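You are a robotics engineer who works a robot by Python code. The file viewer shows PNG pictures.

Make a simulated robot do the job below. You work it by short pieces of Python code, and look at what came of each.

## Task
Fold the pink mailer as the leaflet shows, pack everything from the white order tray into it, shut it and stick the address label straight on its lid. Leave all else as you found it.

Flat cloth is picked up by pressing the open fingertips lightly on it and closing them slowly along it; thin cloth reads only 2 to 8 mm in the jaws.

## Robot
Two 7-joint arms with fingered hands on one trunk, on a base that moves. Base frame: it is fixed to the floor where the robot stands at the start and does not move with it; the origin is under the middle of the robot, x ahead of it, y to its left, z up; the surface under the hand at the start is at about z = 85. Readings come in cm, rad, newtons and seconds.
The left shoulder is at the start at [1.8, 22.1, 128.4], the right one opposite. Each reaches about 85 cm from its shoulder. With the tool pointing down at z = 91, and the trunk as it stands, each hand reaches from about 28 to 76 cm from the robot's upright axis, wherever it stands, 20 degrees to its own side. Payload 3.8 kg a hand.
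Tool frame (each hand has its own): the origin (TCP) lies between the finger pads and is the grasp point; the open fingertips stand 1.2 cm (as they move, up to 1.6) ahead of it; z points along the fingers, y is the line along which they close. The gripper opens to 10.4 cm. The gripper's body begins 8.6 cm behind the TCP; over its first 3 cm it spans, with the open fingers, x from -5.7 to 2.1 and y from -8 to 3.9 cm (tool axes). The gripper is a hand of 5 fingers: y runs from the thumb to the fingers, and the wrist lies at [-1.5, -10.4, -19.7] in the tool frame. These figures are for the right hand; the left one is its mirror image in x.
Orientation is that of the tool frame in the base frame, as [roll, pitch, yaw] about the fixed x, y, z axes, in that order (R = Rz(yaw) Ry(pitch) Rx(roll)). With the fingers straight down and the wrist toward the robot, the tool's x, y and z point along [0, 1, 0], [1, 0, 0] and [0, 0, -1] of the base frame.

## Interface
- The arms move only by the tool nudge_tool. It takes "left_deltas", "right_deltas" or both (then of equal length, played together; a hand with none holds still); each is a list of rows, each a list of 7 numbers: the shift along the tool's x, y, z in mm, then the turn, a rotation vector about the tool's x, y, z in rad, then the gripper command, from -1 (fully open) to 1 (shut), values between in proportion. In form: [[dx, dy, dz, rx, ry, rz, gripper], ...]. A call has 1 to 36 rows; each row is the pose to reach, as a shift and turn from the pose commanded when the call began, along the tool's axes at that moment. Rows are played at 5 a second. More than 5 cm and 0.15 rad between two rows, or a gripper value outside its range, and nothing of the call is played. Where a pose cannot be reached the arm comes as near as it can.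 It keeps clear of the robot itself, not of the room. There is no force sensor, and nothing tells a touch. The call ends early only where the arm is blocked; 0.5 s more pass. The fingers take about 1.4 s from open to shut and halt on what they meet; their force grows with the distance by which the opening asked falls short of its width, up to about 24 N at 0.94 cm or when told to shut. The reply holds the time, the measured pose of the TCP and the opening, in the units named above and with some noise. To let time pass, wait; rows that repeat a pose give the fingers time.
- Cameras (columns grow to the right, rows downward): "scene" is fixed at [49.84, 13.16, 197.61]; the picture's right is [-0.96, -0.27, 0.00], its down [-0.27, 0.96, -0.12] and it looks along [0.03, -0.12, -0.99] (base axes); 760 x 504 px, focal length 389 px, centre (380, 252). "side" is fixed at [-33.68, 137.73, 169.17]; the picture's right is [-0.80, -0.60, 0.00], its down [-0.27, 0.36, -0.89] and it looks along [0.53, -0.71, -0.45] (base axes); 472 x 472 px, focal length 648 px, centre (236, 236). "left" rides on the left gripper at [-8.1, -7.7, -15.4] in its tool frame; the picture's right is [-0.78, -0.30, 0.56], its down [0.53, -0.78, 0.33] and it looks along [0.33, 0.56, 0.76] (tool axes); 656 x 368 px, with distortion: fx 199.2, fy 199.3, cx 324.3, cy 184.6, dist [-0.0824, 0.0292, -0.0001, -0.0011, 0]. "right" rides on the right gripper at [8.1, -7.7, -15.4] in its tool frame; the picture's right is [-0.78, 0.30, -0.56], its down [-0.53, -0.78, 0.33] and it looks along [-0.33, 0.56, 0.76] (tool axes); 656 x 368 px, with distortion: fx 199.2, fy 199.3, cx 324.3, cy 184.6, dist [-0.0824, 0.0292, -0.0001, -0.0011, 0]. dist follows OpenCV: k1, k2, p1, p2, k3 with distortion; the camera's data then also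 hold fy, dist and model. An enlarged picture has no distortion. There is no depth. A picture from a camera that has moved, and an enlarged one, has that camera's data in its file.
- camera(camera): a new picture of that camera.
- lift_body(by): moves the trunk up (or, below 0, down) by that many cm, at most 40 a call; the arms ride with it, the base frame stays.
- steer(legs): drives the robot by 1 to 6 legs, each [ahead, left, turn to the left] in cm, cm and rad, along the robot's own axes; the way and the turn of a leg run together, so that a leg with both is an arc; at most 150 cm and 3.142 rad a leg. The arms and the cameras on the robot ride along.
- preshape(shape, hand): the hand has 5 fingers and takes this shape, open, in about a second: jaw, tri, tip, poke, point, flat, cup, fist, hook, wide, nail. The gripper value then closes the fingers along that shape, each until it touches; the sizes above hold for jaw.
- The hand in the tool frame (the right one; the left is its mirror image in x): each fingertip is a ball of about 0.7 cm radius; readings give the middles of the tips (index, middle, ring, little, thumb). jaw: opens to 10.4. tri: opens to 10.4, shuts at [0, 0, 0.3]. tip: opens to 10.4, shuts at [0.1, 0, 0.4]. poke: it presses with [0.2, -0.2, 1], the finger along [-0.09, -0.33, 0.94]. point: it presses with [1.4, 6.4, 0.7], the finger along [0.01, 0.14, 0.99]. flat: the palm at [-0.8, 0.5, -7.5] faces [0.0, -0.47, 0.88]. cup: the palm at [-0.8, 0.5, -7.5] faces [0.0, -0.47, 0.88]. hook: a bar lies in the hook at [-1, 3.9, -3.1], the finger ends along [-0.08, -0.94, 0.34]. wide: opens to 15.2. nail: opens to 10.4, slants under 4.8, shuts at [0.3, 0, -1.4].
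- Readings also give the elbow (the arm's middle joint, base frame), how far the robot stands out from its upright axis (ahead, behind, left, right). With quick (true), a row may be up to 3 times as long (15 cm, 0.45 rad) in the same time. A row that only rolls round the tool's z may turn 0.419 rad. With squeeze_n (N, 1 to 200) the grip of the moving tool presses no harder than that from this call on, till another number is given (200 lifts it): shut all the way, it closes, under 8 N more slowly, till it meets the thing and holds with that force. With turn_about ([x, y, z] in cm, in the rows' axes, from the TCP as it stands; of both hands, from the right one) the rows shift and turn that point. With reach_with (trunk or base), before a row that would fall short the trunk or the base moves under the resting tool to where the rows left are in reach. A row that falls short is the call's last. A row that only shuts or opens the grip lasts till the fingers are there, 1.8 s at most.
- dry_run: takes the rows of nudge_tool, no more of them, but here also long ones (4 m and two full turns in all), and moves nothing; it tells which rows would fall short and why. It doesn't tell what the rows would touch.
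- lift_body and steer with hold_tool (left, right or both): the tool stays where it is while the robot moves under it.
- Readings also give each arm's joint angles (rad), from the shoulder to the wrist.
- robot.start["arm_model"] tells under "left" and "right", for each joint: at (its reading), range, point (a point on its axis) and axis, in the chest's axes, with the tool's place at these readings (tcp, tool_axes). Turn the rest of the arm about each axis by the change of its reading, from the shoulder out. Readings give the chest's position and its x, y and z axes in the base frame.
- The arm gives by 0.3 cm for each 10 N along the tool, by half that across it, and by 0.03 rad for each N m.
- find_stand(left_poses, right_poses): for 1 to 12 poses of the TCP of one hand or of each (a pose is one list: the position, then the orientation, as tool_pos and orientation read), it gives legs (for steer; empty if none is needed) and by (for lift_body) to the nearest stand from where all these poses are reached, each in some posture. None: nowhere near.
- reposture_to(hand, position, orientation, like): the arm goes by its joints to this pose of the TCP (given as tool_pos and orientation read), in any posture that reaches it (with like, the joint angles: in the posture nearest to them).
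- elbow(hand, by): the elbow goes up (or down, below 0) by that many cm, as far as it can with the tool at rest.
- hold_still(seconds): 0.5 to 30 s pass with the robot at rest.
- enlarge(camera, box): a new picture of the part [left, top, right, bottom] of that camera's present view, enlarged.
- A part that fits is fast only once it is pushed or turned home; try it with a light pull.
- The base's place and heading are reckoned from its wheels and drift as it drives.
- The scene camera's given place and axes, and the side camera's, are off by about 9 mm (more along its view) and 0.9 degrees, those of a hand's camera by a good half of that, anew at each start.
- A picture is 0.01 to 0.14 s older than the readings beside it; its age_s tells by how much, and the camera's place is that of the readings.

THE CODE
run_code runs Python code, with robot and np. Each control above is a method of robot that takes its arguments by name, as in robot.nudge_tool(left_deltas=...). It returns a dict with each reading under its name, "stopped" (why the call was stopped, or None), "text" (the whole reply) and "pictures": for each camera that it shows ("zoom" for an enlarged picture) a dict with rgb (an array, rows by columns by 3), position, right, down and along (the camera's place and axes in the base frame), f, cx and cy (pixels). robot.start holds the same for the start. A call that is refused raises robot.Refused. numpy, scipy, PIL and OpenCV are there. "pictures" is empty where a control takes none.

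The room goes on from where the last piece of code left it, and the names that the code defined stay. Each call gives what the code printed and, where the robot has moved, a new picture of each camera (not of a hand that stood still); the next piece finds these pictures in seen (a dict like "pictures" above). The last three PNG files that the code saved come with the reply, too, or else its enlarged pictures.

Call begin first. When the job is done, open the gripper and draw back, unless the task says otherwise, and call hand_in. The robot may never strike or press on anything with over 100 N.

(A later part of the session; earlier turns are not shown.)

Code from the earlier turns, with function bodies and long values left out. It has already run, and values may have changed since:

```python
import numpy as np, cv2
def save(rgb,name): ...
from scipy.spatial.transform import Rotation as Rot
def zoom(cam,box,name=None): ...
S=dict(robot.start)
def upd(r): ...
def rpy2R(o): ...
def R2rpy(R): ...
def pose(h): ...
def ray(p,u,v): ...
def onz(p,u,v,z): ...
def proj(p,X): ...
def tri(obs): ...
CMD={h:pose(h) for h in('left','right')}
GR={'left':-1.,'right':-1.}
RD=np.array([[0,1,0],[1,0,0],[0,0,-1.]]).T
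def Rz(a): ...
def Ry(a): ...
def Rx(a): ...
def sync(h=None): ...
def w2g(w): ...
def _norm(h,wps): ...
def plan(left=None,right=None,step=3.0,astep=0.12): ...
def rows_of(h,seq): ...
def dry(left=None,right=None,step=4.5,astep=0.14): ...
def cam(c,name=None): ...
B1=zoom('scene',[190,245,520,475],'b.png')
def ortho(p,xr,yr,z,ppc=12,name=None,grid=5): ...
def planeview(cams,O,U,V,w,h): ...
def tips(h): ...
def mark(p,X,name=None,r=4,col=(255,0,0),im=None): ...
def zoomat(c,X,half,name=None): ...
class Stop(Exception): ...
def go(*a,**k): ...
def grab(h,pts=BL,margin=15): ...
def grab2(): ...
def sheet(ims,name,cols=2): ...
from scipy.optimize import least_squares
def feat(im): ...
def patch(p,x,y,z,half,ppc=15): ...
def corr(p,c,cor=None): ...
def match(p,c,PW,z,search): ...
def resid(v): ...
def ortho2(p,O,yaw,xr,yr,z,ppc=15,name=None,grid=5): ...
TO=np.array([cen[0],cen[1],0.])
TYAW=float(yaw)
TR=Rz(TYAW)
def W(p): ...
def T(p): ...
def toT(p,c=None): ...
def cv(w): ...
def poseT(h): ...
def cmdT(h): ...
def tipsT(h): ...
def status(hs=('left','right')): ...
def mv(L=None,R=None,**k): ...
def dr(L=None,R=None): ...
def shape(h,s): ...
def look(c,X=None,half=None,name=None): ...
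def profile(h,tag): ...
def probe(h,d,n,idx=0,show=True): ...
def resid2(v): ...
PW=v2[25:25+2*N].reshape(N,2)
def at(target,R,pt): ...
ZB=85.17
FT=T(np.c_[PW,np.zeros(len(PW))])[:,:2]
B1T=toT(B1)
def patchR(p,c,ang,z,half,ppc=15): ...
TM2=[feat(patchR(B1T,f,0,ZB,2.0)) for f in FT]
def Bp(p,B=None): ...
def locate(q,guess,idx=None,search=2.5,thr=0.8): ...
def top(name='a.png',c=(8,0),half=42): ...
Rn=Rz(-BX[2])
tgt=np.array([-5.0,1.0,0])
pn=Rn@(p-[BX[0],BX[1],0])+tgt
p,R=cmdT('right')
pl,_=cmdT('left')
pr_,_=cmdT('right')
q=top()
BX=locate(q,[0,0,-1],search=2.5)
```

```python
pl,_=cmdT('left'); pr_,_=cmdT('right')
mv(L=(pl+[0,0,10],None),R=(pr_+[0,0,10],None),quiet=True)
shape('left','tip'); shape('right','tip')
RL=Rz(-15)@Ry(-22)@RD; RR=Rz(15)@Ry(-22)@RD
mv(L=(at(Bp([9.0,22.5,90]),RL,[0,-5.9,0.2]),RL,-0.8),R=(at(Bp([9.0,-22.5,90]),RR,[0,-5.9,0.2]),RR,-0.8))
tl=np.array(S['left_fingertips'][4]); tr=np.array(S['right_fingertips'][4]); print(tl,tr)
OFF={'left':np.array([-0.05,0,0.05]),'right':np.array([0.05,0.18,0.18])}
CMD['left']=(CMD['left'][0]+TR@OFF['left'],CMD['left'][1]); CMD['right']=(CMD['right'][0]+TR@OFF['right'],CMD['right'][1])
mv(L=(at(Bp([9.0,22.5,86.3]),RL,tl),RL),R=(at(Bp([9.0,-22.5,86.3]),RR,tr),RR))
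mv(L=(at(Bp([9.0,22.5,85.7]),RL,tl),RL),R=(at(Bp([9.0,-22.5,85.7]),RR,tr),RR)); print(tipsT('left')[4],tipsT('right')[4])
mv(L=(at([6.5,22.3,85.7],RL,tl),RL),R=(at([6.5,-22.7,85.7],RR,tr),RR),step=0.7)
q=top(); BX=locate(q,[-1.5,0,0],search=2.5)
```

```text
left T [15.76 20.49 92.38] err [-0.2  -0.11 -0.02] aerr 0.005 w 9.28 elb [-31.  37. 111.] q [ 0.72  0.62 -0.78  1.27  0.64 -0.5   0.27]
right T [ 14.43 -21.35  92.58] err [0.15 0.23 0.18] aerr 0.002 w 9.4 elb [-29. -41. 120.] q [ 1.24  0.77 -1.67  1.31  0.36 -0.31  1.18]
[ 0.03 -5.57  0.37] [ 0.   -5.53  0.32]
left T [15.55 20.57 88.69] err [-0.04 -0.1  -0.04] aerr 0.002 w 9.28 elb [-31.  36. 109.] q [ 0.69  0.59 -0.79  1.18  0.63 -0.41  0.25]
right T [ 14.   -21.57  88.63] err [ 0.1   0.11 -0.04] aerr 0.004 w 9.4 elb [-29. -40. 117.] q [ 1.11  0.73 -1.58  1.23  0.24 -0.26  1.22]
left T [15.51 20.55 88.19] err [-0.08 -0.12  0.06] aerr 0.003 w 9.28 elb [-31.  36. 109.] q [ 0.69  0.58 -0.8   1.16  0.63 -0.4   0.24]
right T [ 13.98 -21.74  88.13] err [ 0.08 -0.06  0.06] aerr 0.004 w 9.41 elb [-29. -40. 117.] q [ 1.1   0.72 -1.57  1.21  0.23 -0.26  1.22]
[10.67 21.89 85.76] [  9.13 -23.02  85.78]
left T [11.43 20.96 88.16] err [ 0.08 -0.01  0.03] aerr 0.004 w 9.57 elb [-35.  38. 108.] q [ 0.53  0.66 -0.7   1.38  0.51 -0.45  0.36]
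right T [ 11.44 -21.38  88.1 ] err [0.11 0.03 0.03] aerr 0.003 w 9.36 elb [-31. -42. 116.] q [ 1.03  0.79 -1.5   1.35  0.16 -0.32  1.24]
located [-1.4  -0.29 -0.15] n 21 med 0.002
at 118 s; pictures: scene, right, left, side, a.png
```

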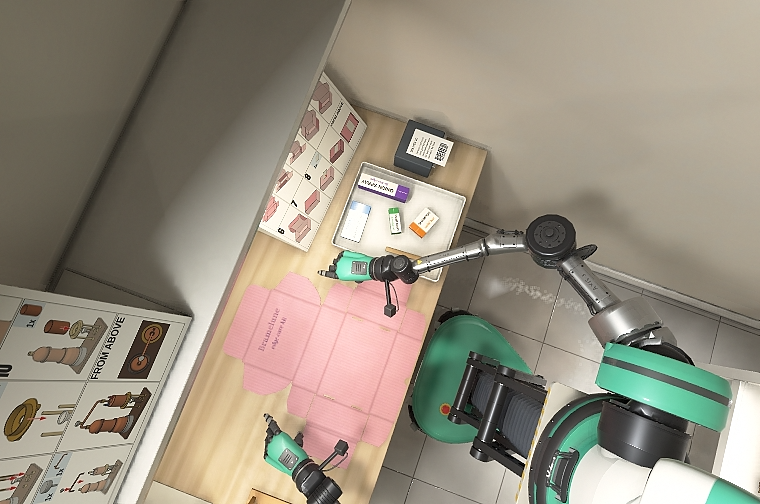

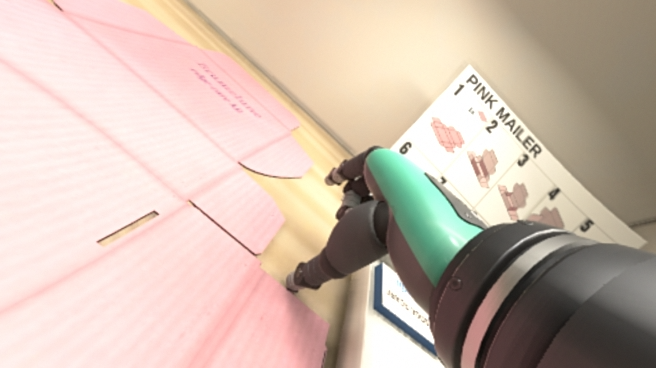

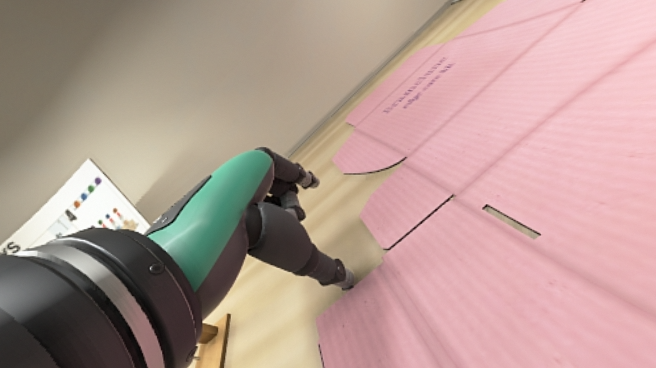

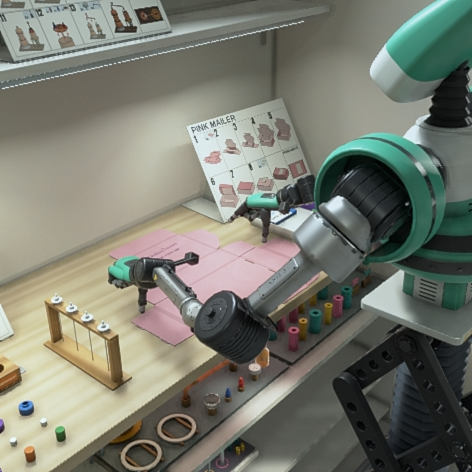

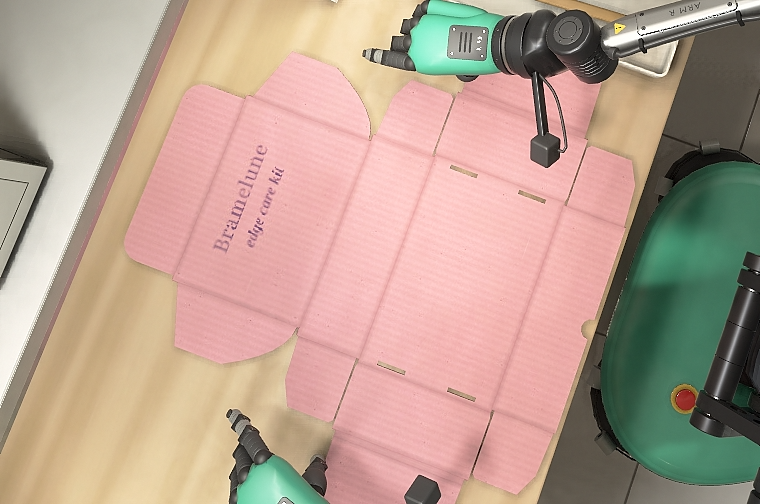

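```python
mv(L=(at([1.0,23.3,85.7],RL,tl),RL),R=(at([1.0,-21.7,85.7],RR,tr),RR),step=0.8)
pl,_=cmdT('left'); pr_,_=cmdT('right')
mv(L=[(pl+[1,0,0.3],None),(pl+[1,0,12],None)],R=[(pr_+[1,0,0.3],None),(pr_+[1,0,12],None)],quiet=True)
q=top(); BX=locate(q,[-7,0.3,0],search=2.5)
zoom('scene',[520,300,760,504],'b.png')
qs=look('scene')
for z in(0,85,150): print(z,onz(qs,735,385,z),onz(qs,720,480,z))
print(T([*S['robot x, y, heading'][:2],0]),S['stands out'])
```

```text
left T [ 5.82 21.91 88.18] err [-0.02 -0.06  0.05] aerr 0.003 w 9.53 elb [-40.  41. 108.] q [ 0.33  0.78 -0.61  1.63  0.39 -0.48  0.49]
right T [  5.82 -20.49  88.15] err [-0.02 -0.08  0.08] aerr 0.004 w 9.16 elb [-35. -44. 116.] q [ 0.93  0.93 -1.45  1.61  0.01 -0.45  1.33]
located [-6.89  0.21  0.11] n 19 med 0.001
0 [-179.07  -40.79    0.  ] [-181.7     4.28    0.  ]
85 [-102.17  -30.12   85.  ] [-103.66   -4.57   85.  ]
150 [-43.37 -21.96 150.  ] [-43.99 -11.34 150.  ]
[-51.01   0.03   0.  ] [64.3, 32.7, 52.1, 52.7]
at 121 s; pictures: scene, right, left, side, a.png, b.png
```

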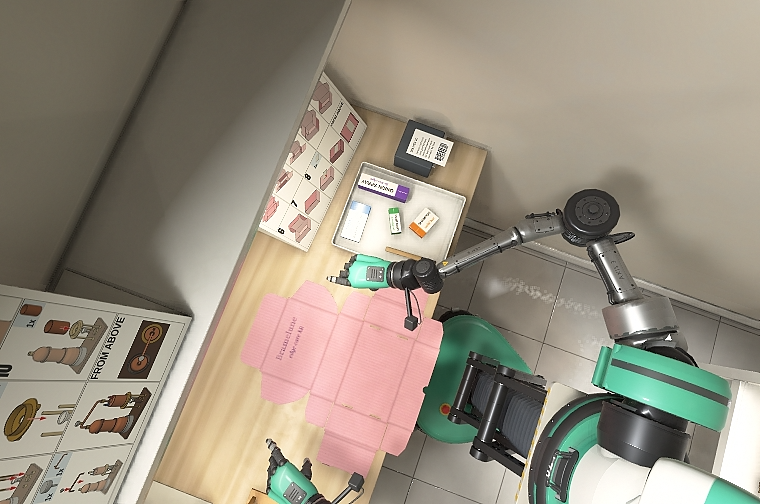

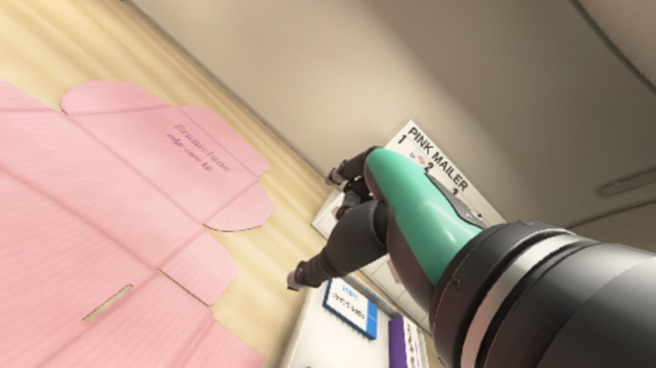

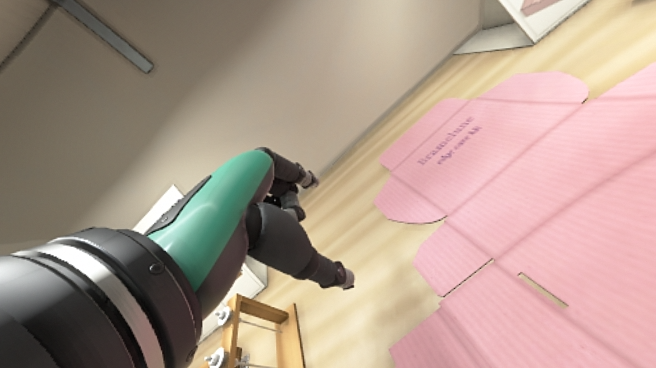

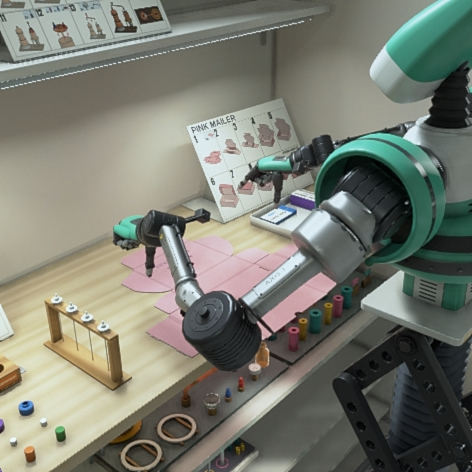

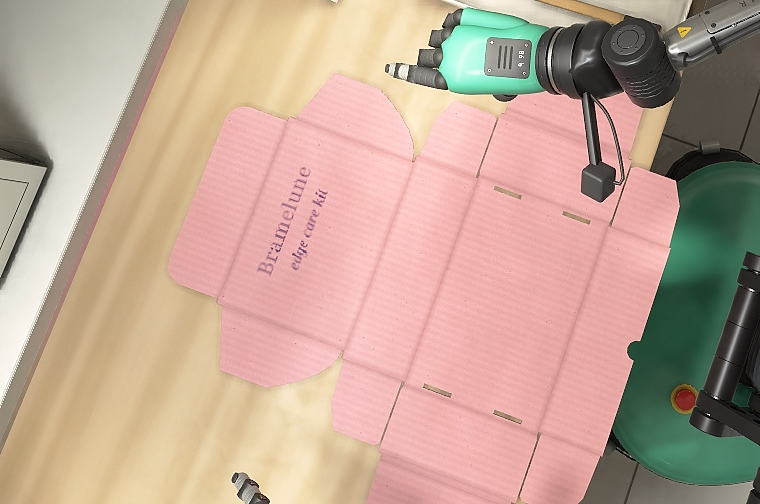

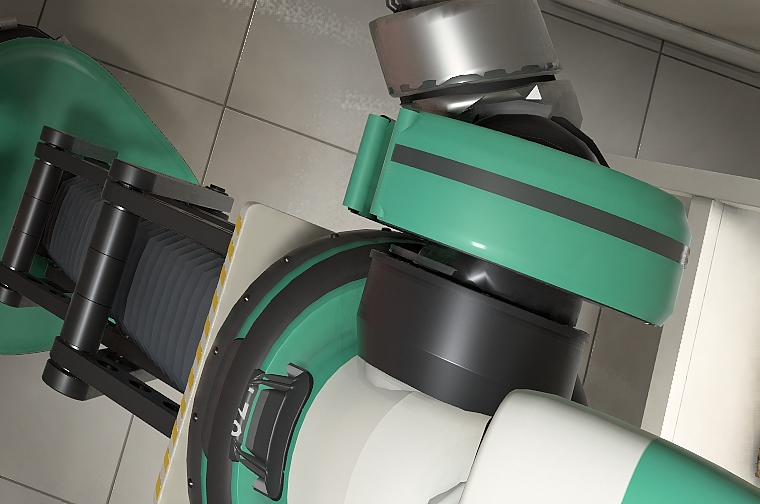

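```python
TO0=TO.copy(); TR0=TR.copy(); TYAW0=TYAW
def toT(p,c=None):
    c=c or p['cam']; q=corr(p,c); O,Rm=(TO0,TR0) if c in('scene','side') else (TO,TR)
    q['position']=(q['position']-O)@Rm
    for k in('right','down','along'): q[k]=Rm.T@q[k]
    return q
def sync(h=None,n=4):
    P={k:[] for k in([h] if h else ['left','right'])}
    for i in range(n):
        upd(robot.hold_still(seconds=0.5))
        for k in P: P[k].append(pose(k))
    for k in P: CMD[k]=(np.mean([a[0] for a in P[k]],0),Rot.from_matrix([a[1] for a in P[k]]).mean().as_matrix())
def rebase(Bh,Bs):
    # box pose seen by the hand cameras (Bh) should equal that seen by the scene camera (Bs)
    global TO,TR,TYAW
    w=W([Bh[0],Bh[1],0]); TYAW=TYAW+Bh[2]-Bs[2]; TR=Rz(TYAW); TO=w-TR@[Bs[0],Bs[1],0]; print('frame',TO-TO0,TYAW-TYAW0)
mv(L=([4,20,104],RD),R=([4,-18,104],RD),quiet=True)
Bh0=locate([look('left',[-4,0,85],26),look('right',[-4,0,85],26)],BX,search=1.5)
r=upd(robot.steer(legs=[[-12,0,0]])); print(r['stopped'],S['robot x, y, heading']); sync()
Bh=locate([look('left',[-4,0,85],26,'a.png'),look('right',[-4,0,85],26,'b.png')],BX,search=1.5)
```

```text
located [-6.79  0.14  0.27] n 17 med 0.048
None [-10.72, 32.97, -0.077]
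located [-6.74  0.21  0.14] n 21 med 0.01
at 126 s; pictures: scene, right, left, side, a.png, b.png
```

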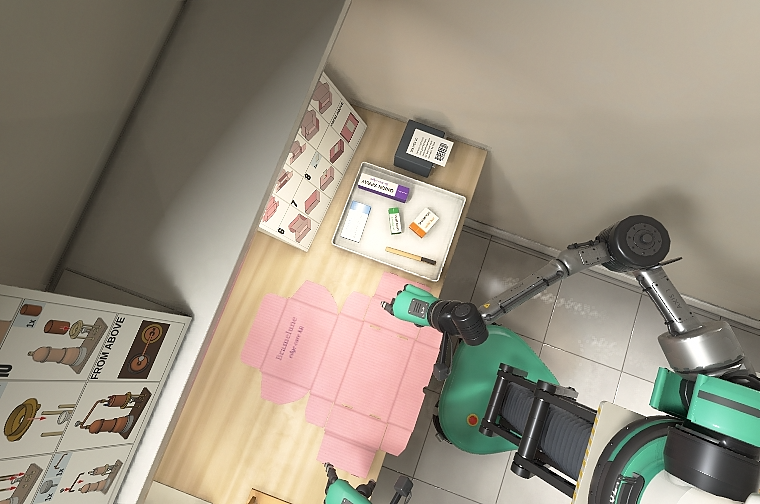

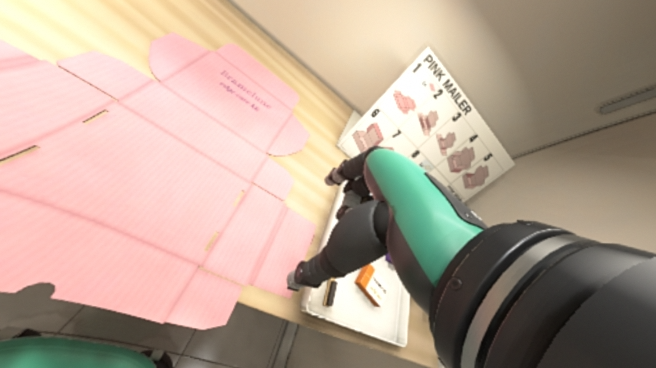

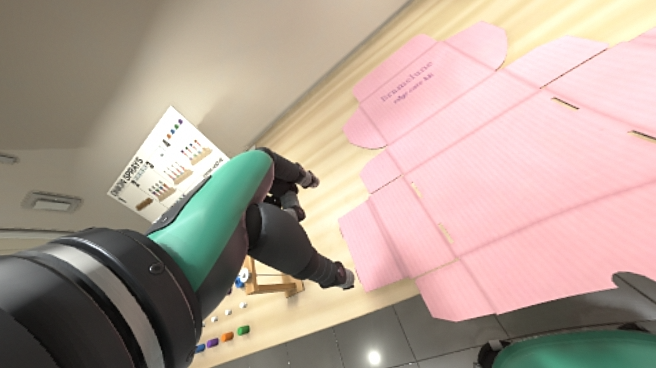

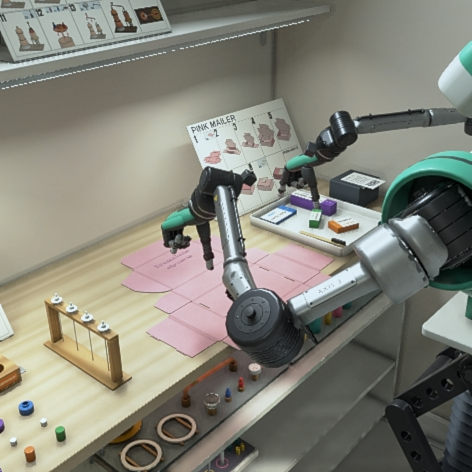

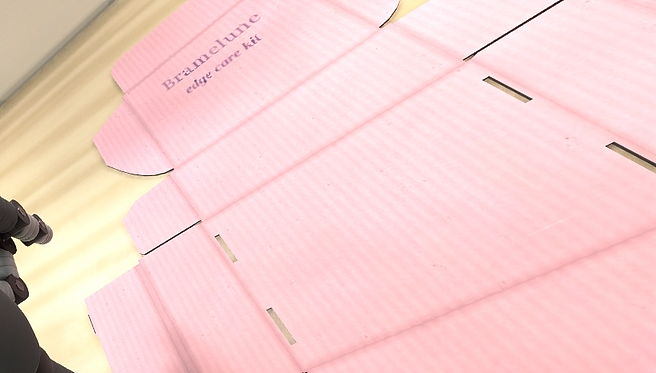

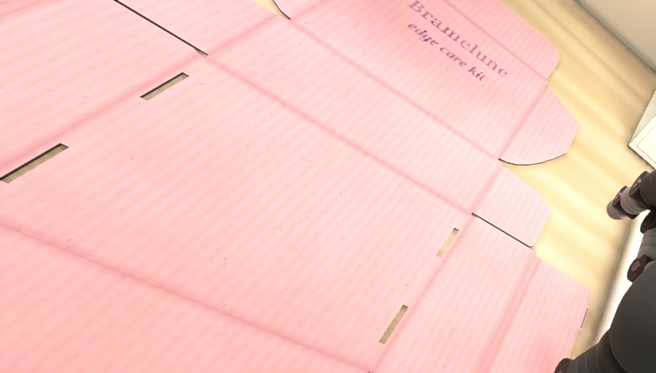

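```python
def mir(poly): return [(x,-y) for x,y in poly]
earF=[(-8,11.6),(-8,18.8),(-13.2,18.8),(-14.4,16.4),(-14.8,11.6)]; earB=[(-x,y) for x,y in earF]
dust=[(15.3,10.8),(15.8,12.6),(17,14.1),(19,15.6),(21.6,17.2),(27.2,17.2),(29.3,10.8)]
side=[(-7.8,11.95),(-7.8,19.25),(7.8,19.25),(7.8,11.95)]; strip=[(-7.4,19.25),(-7.4,19.95),(7.4,19.95),(7.4,19.25)]; inner=[(-7.4,19.95),(-7.1,27.05),(7.1,27.05),(7.4,19.95)]
PAN={'base':(None,None,None,[(-7.7,-11.95),(-7.7,11.95),(7.7,11.95),(7.7,-11.95)]),
'F':('base',(-7.7,0),(0,1,0),[(-7.7,-11.6),(-7.7,11.6),(-15,11.6),(-15,1),(-14,0),(-15,-1),(-15,-11.6)]),
'B':('base',(7.7,0),(0,-1,0),[(7.7,-11.6),(7.7,11.6),(15,11.6),(15,-11.6)]),
'FL':('F',(0,11.6),(1,0,0),earF),'FR':('F',(0,-11.6),(-1,0,0),mir(earF)),
'BL':('B',(0,11.6),(1,0,0),earB),'BR':('B',(0,-11.6),(-1,0,0),mir(earB)),
'lid':('B',(15,0),(0,-1,0),[(15,-10.8),(15,10.8),(30.05,10.8),(30.05,-10.8)]),
'DL':('lid',(0,10.8),(1,0,0),dust),'DR':('lid',(0,-10.8),(-1,0,0),mir(dust)),
'tuck':('lid',(30.05,0),(0,-1,0),[(30.05,-10.35),(30.05,10.35),(34.8,10.3),(36.3,9.6),(36.9,8.2),(36.9,-8.2),(36.3,-9.6),(34.8,-10.3)]),
'SL':('base',(0,11.95),(1,0,0),side),'SR':('base',(0,-11.95),(-1,0,0),mir(side)),
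'TL':('SL',(0,19.25),(1,0,0),strip),'TR':('SR',(0,-19.25),(-1,0,0),mir(strip)),
'IL':('TL',(0,19.95),(1,0,0),inner),'IR':('TR',(0,-19.95),(-1,0,0),mir(inner))}
ANG={k:0. for k in PAN}
def frame(n,ang=None,B=None):
    ang=ANG if ang is None else ang; B=BX if B is None else B
    par,o,ax,_=PAN[n]
    if par is None: return Rz(B[2]),np.array([B[0],B[1],85.12])
    Rp,tp=frame(par,ang,B); Rh=Rot.from_rotvec(np.radians(ang[n])*np.array(ax,float)).as_matrix(); o=np.array([*o,0.])
    return Rp@Rh, tp+Rp@(o-Rh@o)
def pt(n,x,y,h=0,B=None,**a):
    R,t=frame(n,{**ANG,**a},B); return R@[x,y,h]+t
def overlay(q,name=None,B=None,**a):
    im=np.asarray(q['rgb']).astype(np.uint8).copy()
    for n in PAN:
        R,t=frame(n,{**ANG,**a},B); P=np.c_[np.array(PAN[n][3],float),np.zeros(len(PAN[n][3]))]
        P=np.concatenate([np.linspace(P[i],P[(i+1)%len(P)],6) for i in range(len(P))])@R.T+t
        ok=(P-q['position'])@q['along']>2; uv=proj(q,P)
        for i in range(len(P)-1):
            if ok[i] and ok[i+1] and np.abs(uv[i:i+2]).max()<1500: cv2.line(im,tuple(int(round(k*8)) for k in uv[i]),tuple(int(round(k*8)) for k in uv[i+1]),(0,60,255),1,cv2.LINE_AA,3)
    if name: save(im,name)
    return im
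def PT(h): return np.array([1.36 if h=='right' else -1.36,6.46,-0.12])
PK=lambda h: np.array([0.22 if h=='right' else -0.22,0,0.3])
shape('left','point'); shape('right','poke')
RR=Rz(80)@RD
RL=Ry(-60)@RD
dr(L=[(at([-28,6,100],RL,PT('left')),RL),(at([-25,6,83.8],RL,PT('left')),RL),(at([-20,6,83.8],RL,PT('left')),RL)])
mv(R=[(at(Bp([3,-3,97]),RR,PK('right')),RR),(at(Bp([3,-3,86.6]),RR,PK('right')),RR)])
mv(R=(at(Bp([3,-3,85.6]),RR,PK('right')),RR))
```

```text
left hand would fall short: row 2, 3 (row 2: the arm would meet the robot's body; short by 14.2 cm and 0.0 rad; the last pose is in reach with the trunk moved by -15.0 cm; with reach_with the robot looks for a place from which the rows are in reach)
left fingertips at the last pose, as now bent (base frame): [[32.9, 36.0, 83.7], [24.5, 38.8, 80.5], [24.1, 40.5, 80.5], [23.9, 41.7, 80.6], [28.9, 35.8, 82.2]]
right T [-3.46 -2.8  86.95] err [0.21 0.02 0.05] aerr 0.005 w 0.0 elb [-35. -19. 118.] q [ 1.21 -0.03 -1.36  0.25  1.94 -1.04 -1.41]
right T [-3.76 -2.63 86.83] err [-0.09  0.19  0.93] aerr 0.005 w 0.0 elb [-34. -19. 118.] q [ 1.21 -0.03 -1.36  0.25  1.94 -1.04 -1.41]
at 134 s; pictures: scene, right, left, side
```

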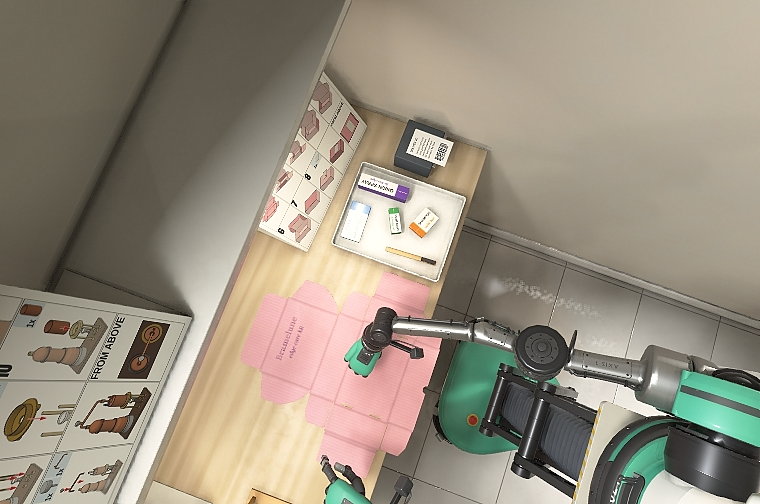

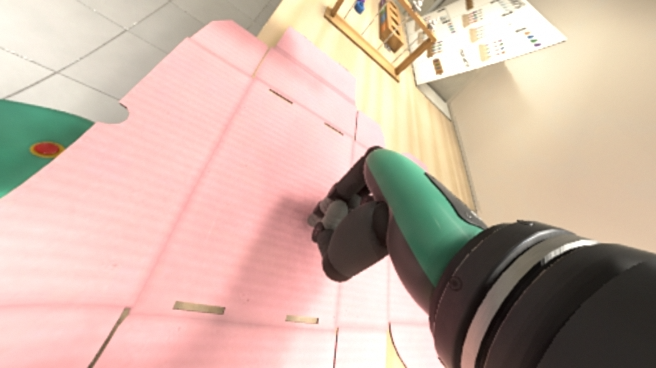

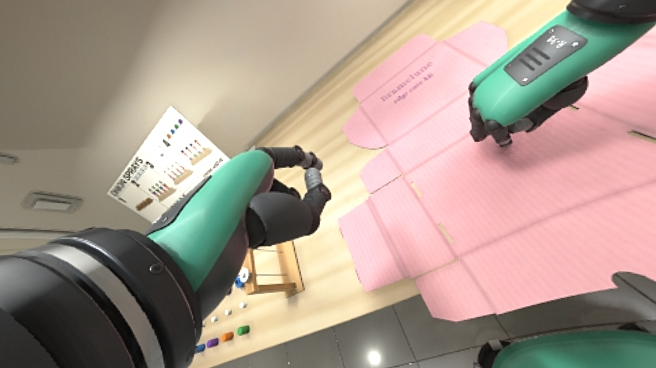

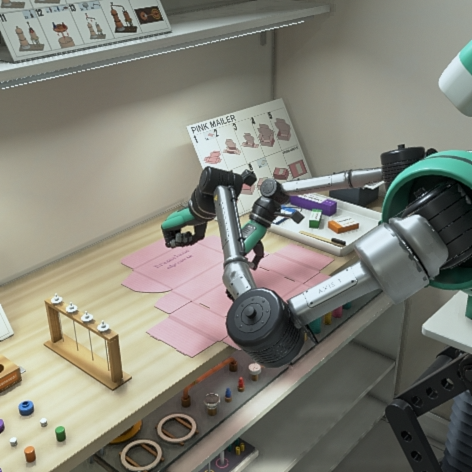

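```python
print(tipsT('right')[0])
mv(R=([-6,-8,106],Rz(50)@RD),L=([-8,20,110],RD))
r=upd(robot.lift_body(by=-12)); print(r['text']); sync(); status()
dr(L=[(at([-28,6,100],RL,PT('left')),RL),(at([-25,6,83.8],RL,PT('left')),RL),(at([-20,6,83.8],RL,PT('left')),RL)])
```

```text
[-3.96 -2.48 86.52]
left T [ -7.93  20.1  109.96] err [ 0.07  0.1  -0.04] aerr 0.005 w 0.0 elb [-42.  40. 115.] q [ 0.88  0.72 -0.61  1.84  0.69 -1.58  0.65]
right T [ -5.98  -7.95 106.83] err [0.02 0.05 0.83] aerr 0.005 w 0.0 elb [-37. -38. 126.] q [ 1.51  0.65 -1.49  1.45  1.56 -0.94 -0.11]
time: 138.6
left_tool_pos: [45.8, 49.33, 98.27]
left_orientation: [-3.138, -0.003, 1.509]
left_grip_width: 0.0
left_shape: point
left_fingertips: [[-1.35, 6.29, 0.0], [0.95, -0.72, -5.8], [2.46, -0.96, -6.28], [3.77, -0.98, -6.57], [-1.83, 3.13, -2.68]]
left_joint angles: [0.848, 0.637, -0.429, 1.955, 0.602, -1.716, 0.581]
left_elbow: [15.48, 69.11, 99.15]
right_tool_pos: [45.84, 21.28, 95.01]
right_orientation: [-3.14, 0.002, 2.381]
right_grip_width: 0.0
right_shape: poke
right_fingertips: [[0.23, 0.11, 0.31], [-0.91, -0.49, -4.73], [-2.49, -0.69, -5.62], [-3.65, -0.9, -6.12], [0.59, -0.26, -4.07]]
right_joint angles: [1.204, 0.602, -0.93, 1.609, 1.21, -1.258, -0.086]
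right_elbow: [14.55, -5.99, 105.26]
trunk travel left (down, up): [-23.5, 22.1]
robot x, y, heading: [-10.65, 32.45, -0.08]
stands out: [63.3, 35.8, 46.3, 44.6]
chest position: [-9.81, 32.66, 116.18]
chest axes: [[0.9883, -0.0803, -0.1294], [0.081, 0.9967, -0.0001], [0.129, -0.0104, 0.9916]]
left T [-8.02 20.09 98.12] err [-0.    0.   -0.01] aerr 0.000 w 0.0 elb [-40.  38.  99.] q [ 0.84  0.64 -0.43  1.96  0.6  -1.71  0.58]
right T [-6.13 -7.8  94.89] err [-0.01  0.01 -0.02] aerr 0.000 w 0.0 elb [-36. -37. 105.] q [ 1.2   0.6  -0.93  1.61  1.21 -1.25 -0.09]
left hand would fall short: row 1, 2 (row 1: joint 4 at its end (1 is at the shoulder); short by 16.6 cm and 0.646 rad; another posture of the arm reaches the last pose; with reach_with the robot looks for a place from which the rows are in reach)
left fingertips at the last pose, as now bent (base frame): [[33.0, 35.9, 83.4], [24.7, 38.8, 80.2], [24.2, 40.4, 80.2], [24.0, 41.6, 80.3], [29.1, 35.8, 82.0]]
at 141 s; pictures: scene, right, left, side
```

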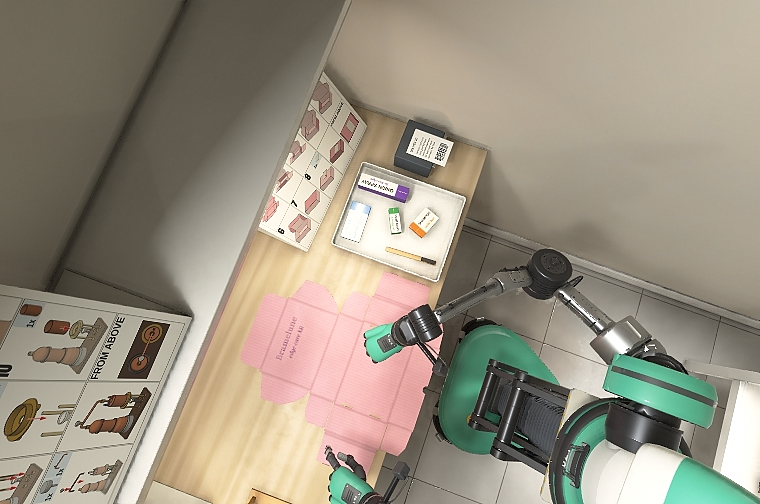

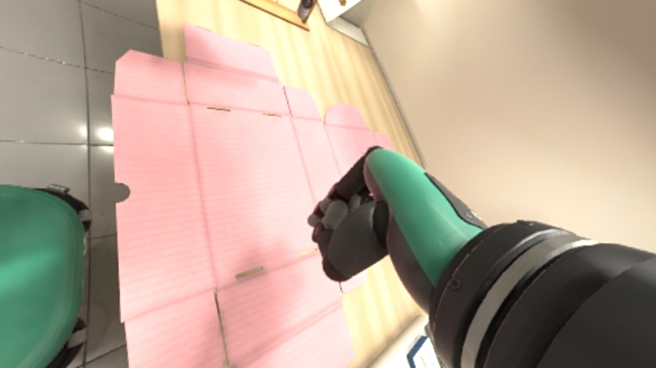

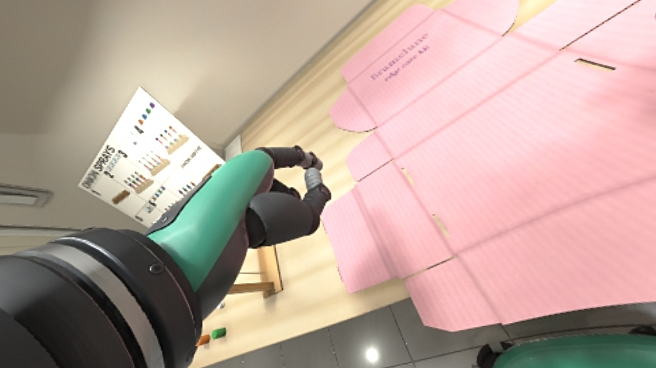

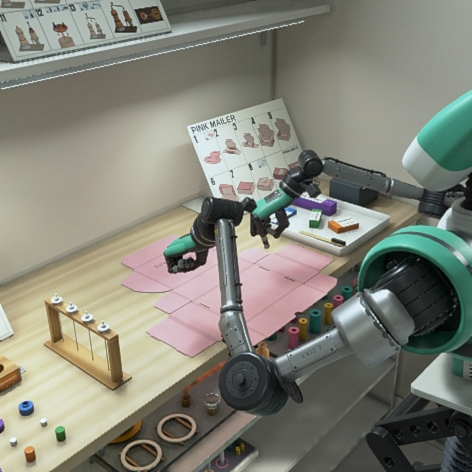

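```python
KN=('time','left_','right_','trunk travel','robot x','stands out','chest ','left joints allow','right joints allow')
def extra(r): return [l for l in r['text'].split('\n') if not l.startswith(KN)]
def go(left=None,right=None,step=3.0,astep=0.12,quiet=False,**kw):
    out=plan(left,right,step,astep); n=len(next(iter(out.values())))
    for i in range(0,n,36):
        args={h+'_deltas':rows_of(h,s[i:i+36]) for h,s in out.items()}
        r=upd(robot.nudge_tool(**args,**kw))
        for h,s in out.items():
            last=s[i:i+36][-1]; CMD[h]=(last[0],last[1]); GR[h]=last[2]
        ex=extra(r)
        if ex: print('NOTE',ex)
        if r['stopped'] or any('short' in e for e in ex):
            print('STOPPED:',r['stopped']); status(list(out))
            if r['stopped'] and 'measured' in r['stopped']:
                for h in('left','right'): CMD[h]=pose(h)
            else:
                for h in out:
                    if any(h in e for e in ex) or r['stopped']: CMD[h]=pose(h)
            raise Stop('stopped')
    if not quiet: status(list(out))
def dry(left=None,right=None):
    out=plan(left,right,8,0.3); n=len(next(iter(out.values())))
    if n>36: out={h:_norm(h,w)[1:] for h,w in(('left',left),('right',right)) if w is not None}
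    r=robot.dry_run(**{h+'_deltas':rows_of(h,s) for h,s in out.items()})
    print(n,'rows:',[l for l in r['text'].split('\n') if 'fingertips' not in l]); return r
def tipw(h,P,R,g=None,ptt=None): return (at(P,R,PT(h) if ptt is None else ptt),R,g)
RL=Rz(-30)@Ry(-55)@RD; RL2=Rz(-30)@Ry(-28)@RD
path=[tipw('left',[-23,12,92],Rz(-30)@Ry(-30)@RD),tipw('left',[-25,9,87],Rz(-30)@Ry(-45)@RD),tipw('left',[-24,7,83.8],RL),tipw('left',[-20,4,83.8],RL),tipw('left',[-15.3,4,90.5],RL2),tipw('left',[-11.3,4,89.6],RL2)]
dr(L=path); dr(R=[tipw('right',Bp([3,-3,85.6]),RR,None,PK('right'))])
```

```text
9 rows: ['left hand would fall short: row 2, 3, 4, 5 (row 2: joint 4 at its end (1 is at the shoulder); short by 1.1 cm and 0.035 rad; another posture of the arm reaches the last pose; with reach_with the robot looks for a place from which the rows are in reach)']
2 rows: ['every row is in reach']
at 141 s; pictures: scene, side
```

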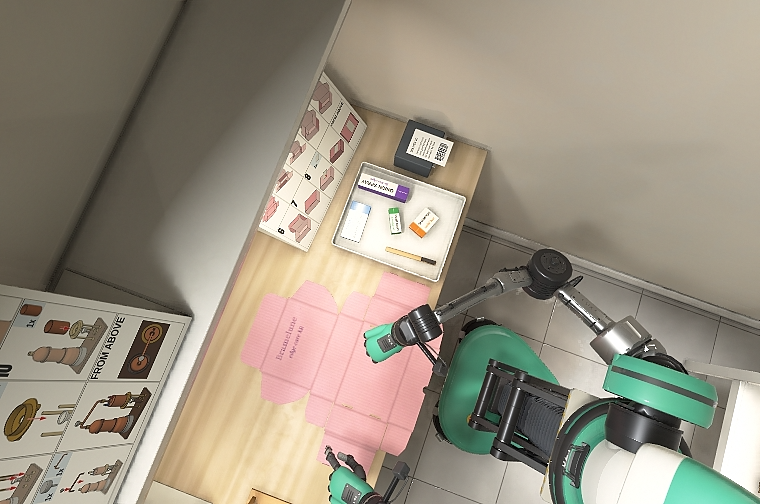

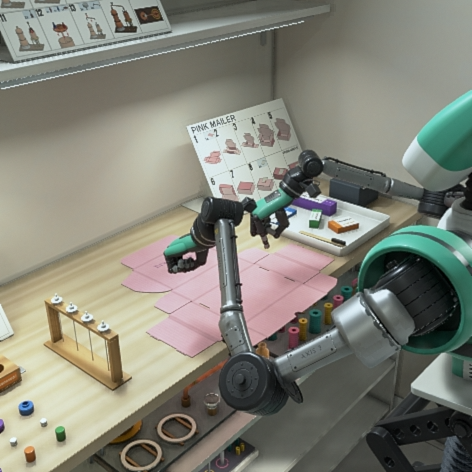

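```python
r=upd(robot.lift_body(by=5)); sync()
r1=dr(L=path); r2=dr(R=[tipw('right',Bp([3,-3,85.6]),RR,None,PK('right'))])
if 'short' not in r1['text'] and 'short' not in r2['text']:
    mv(R=[tipw('right',Bp([3,-3,90]),RR,None,PK('right')),tipw('right',Bp([3,-3,86.5]),RR,None,PK('right'))])
    mv(R=tipw('right',Bp([3,-3,85.65]),RR,None,PK('right'))); print(tipsT('right')[0])
    mv(L=path[:3]); print(tipsT('left'))
```

```text
10 rows: ['every row is in reach']
2 rows: ['every row is in reach']
right T [-3.72 -2.94 86.75] err [-0.05 -0.11 -0.05] aerr 0.005 w 0.0 elb [-35. -25. 107.] q [ 1.08  0.16 -0.79  0.87  1.26 -1.27 -1.03]
right T [-3.68 -2.88 86.3 ] err [-0.01 -0.05  0.35] aerr 0.003 w 0.0 elb [-35. -25. 107.] q [ 1.07  0.16 -0.79  0.85  1.26 -1.26 -1.05]
[-3.99 -2.91 86.  ]
left T [-26.46  10.16  78.52] err [-0.02  0.18  0.08] aerr 0.005 w 0.0 elb [-70.  36.  97.] q [-0.46  0.53 -0.37  1.84  0.23  0.46  0.02]
[[-24.02   7.17  83.67]
 [-30.44  13.59  81.26]
 [-30.13  15.16  81.34]
 [-29.69  16.41  81.49]
 [-27.72   8.78  82.62]]
at 150 s; pictures: scene, right, left, side
```

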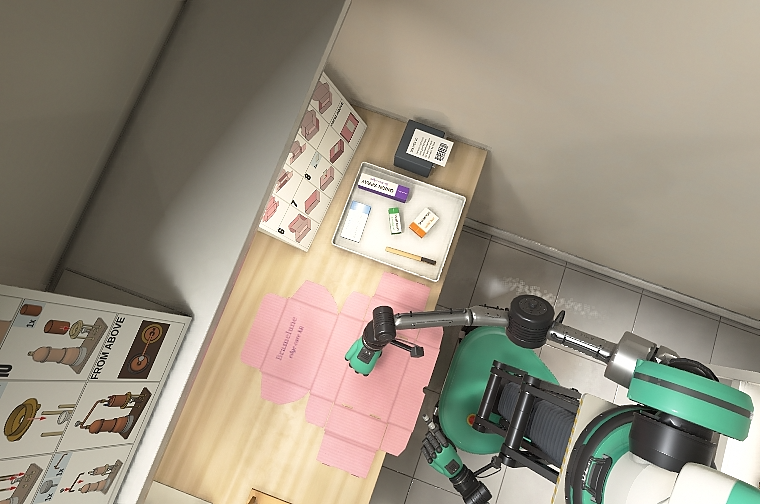

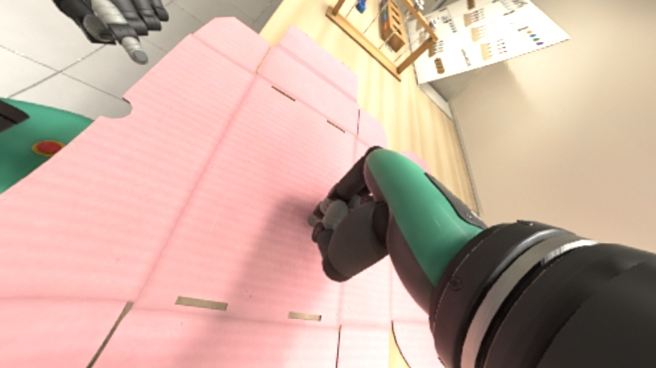

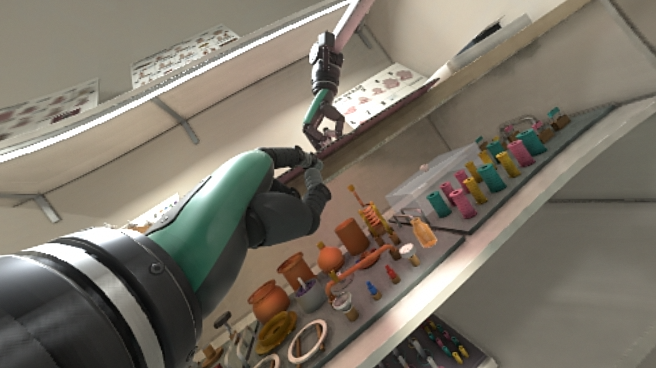

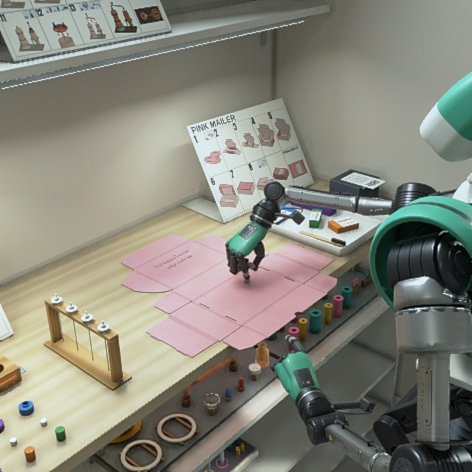

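```python
def Rf(a): return Rz(-30)@Ry(-np.interp(a,[0,90,140],[55,32,25]))@RD
def arcF(a0,a1,y=-2,r=5.2,n=None):
    n=n or max(2,int(abs(a1-a0)/8)+1)
    return [tipw('left',pt('F',-7.7-r,y,-0.85,F=a),Rf(a)) for a in np.linspace(a0,a1,n)]
w=[tipw('left',[-23,0,83.6],RL),tipw('left',[-19.9,-1.8,83.6],RL)]+arcF(0,50)
r1=dr(L=w+arcF(50,130))
if 'short' not in r1['text']:
    mv(L=w); ANG['F']=50
    overlay(look('right'),'a.png')
    mv(L=arcF(58,100)); ANG['F']=100
    overlay(look('side',[-10,0,88],26),'b.png'); overlay(top(c=(-4,0),half=32),'c.png')
```

```text
20 rows: ['every row is in reach']
left T [-22.09   2.07  84.11] err [-0.12  0.35 -0.02] aerr 0.013 w 0.0 elb [-68.  30.  94.] q [-0.33  0.3  -0.41  2.08  0.17 -0.21 -0.09]
left T [-18.74   2.18  87.07] err [-0.14  0.06  0.07] aerr 0.010 w 9.6 elb [-63.  28.  93.] q [-0.15  0.23 -0.38  2.15  0.2  -0.67 -0.09]
at 155 s; pictures: scene, left, side, b.png, a.png, c.png
```

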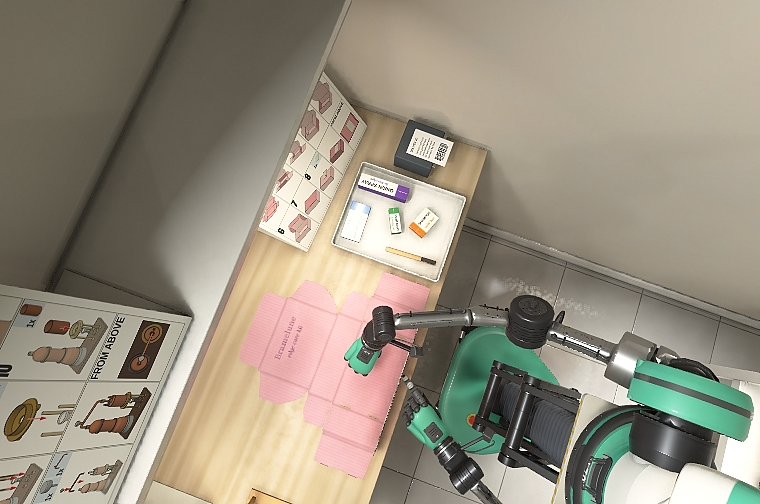

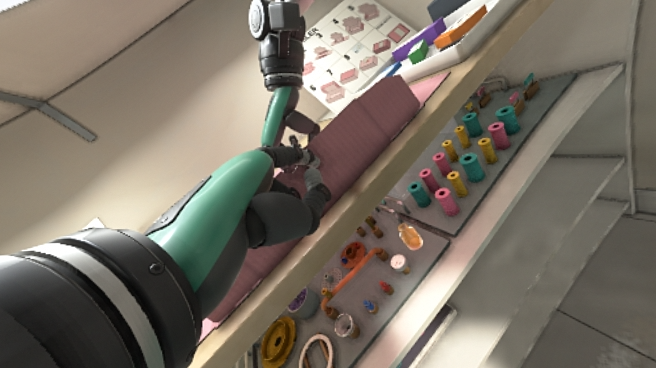

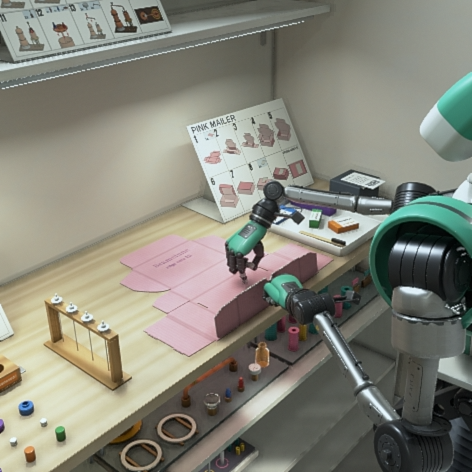

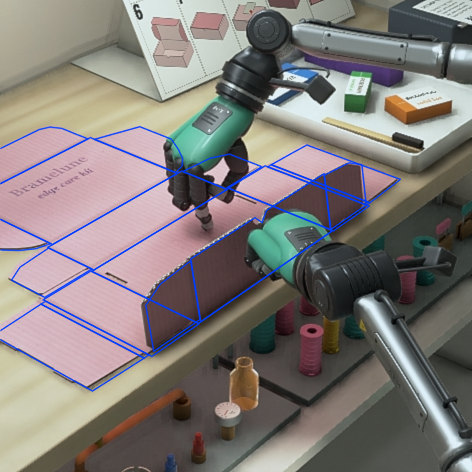

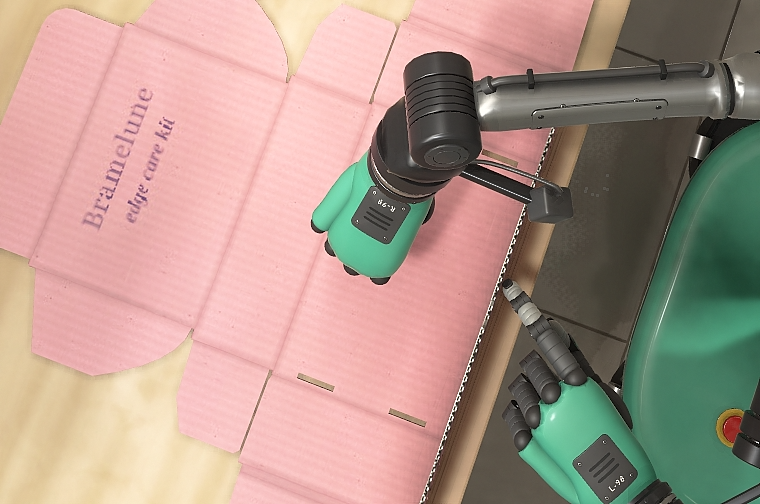

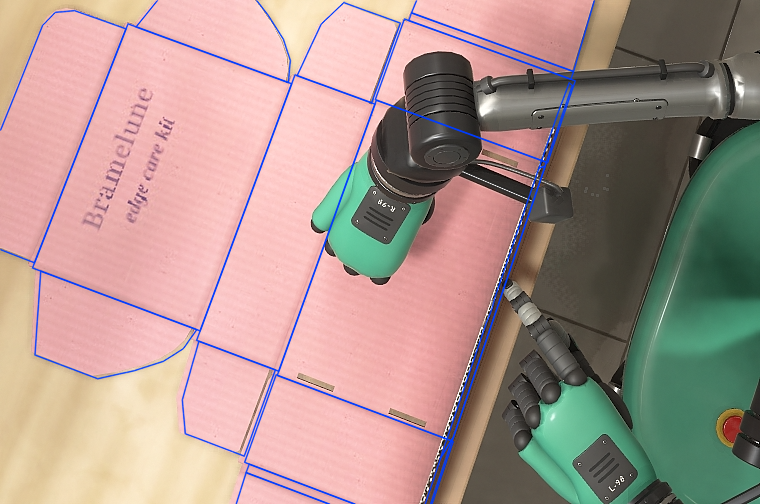

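```python
BX=locate(top(c=(0,0),half=40),BX,search=1.5)
mv(L=[tipw('left',[-21,-1,90.5],Rf(90)),tipw('left',[-23,0,91],Rf(90))],step=1.5)
upd(robot.hold_still(seconds=1))
qs=look('side',[-10,0,88],26); overlay(qs,'b.png',F=70); qt=top(c=(-4,0),half=32); overlay(qt,'c.png',F=70)
```

```text
located [-6.57  0.41 -0.48] n 15 med 0.001
left T [-26.86   4.01  87.57] err [0.15 0.13 0.1 ] aerr 0.005 w 9.6 elb [-72.  31.  96.] q [-0.48  0.31 -0.35  2.38  0.13 -0.55 -0.07]
at 158 s; pictures: scene, right, left, side, b.png, a.png, c.png
```

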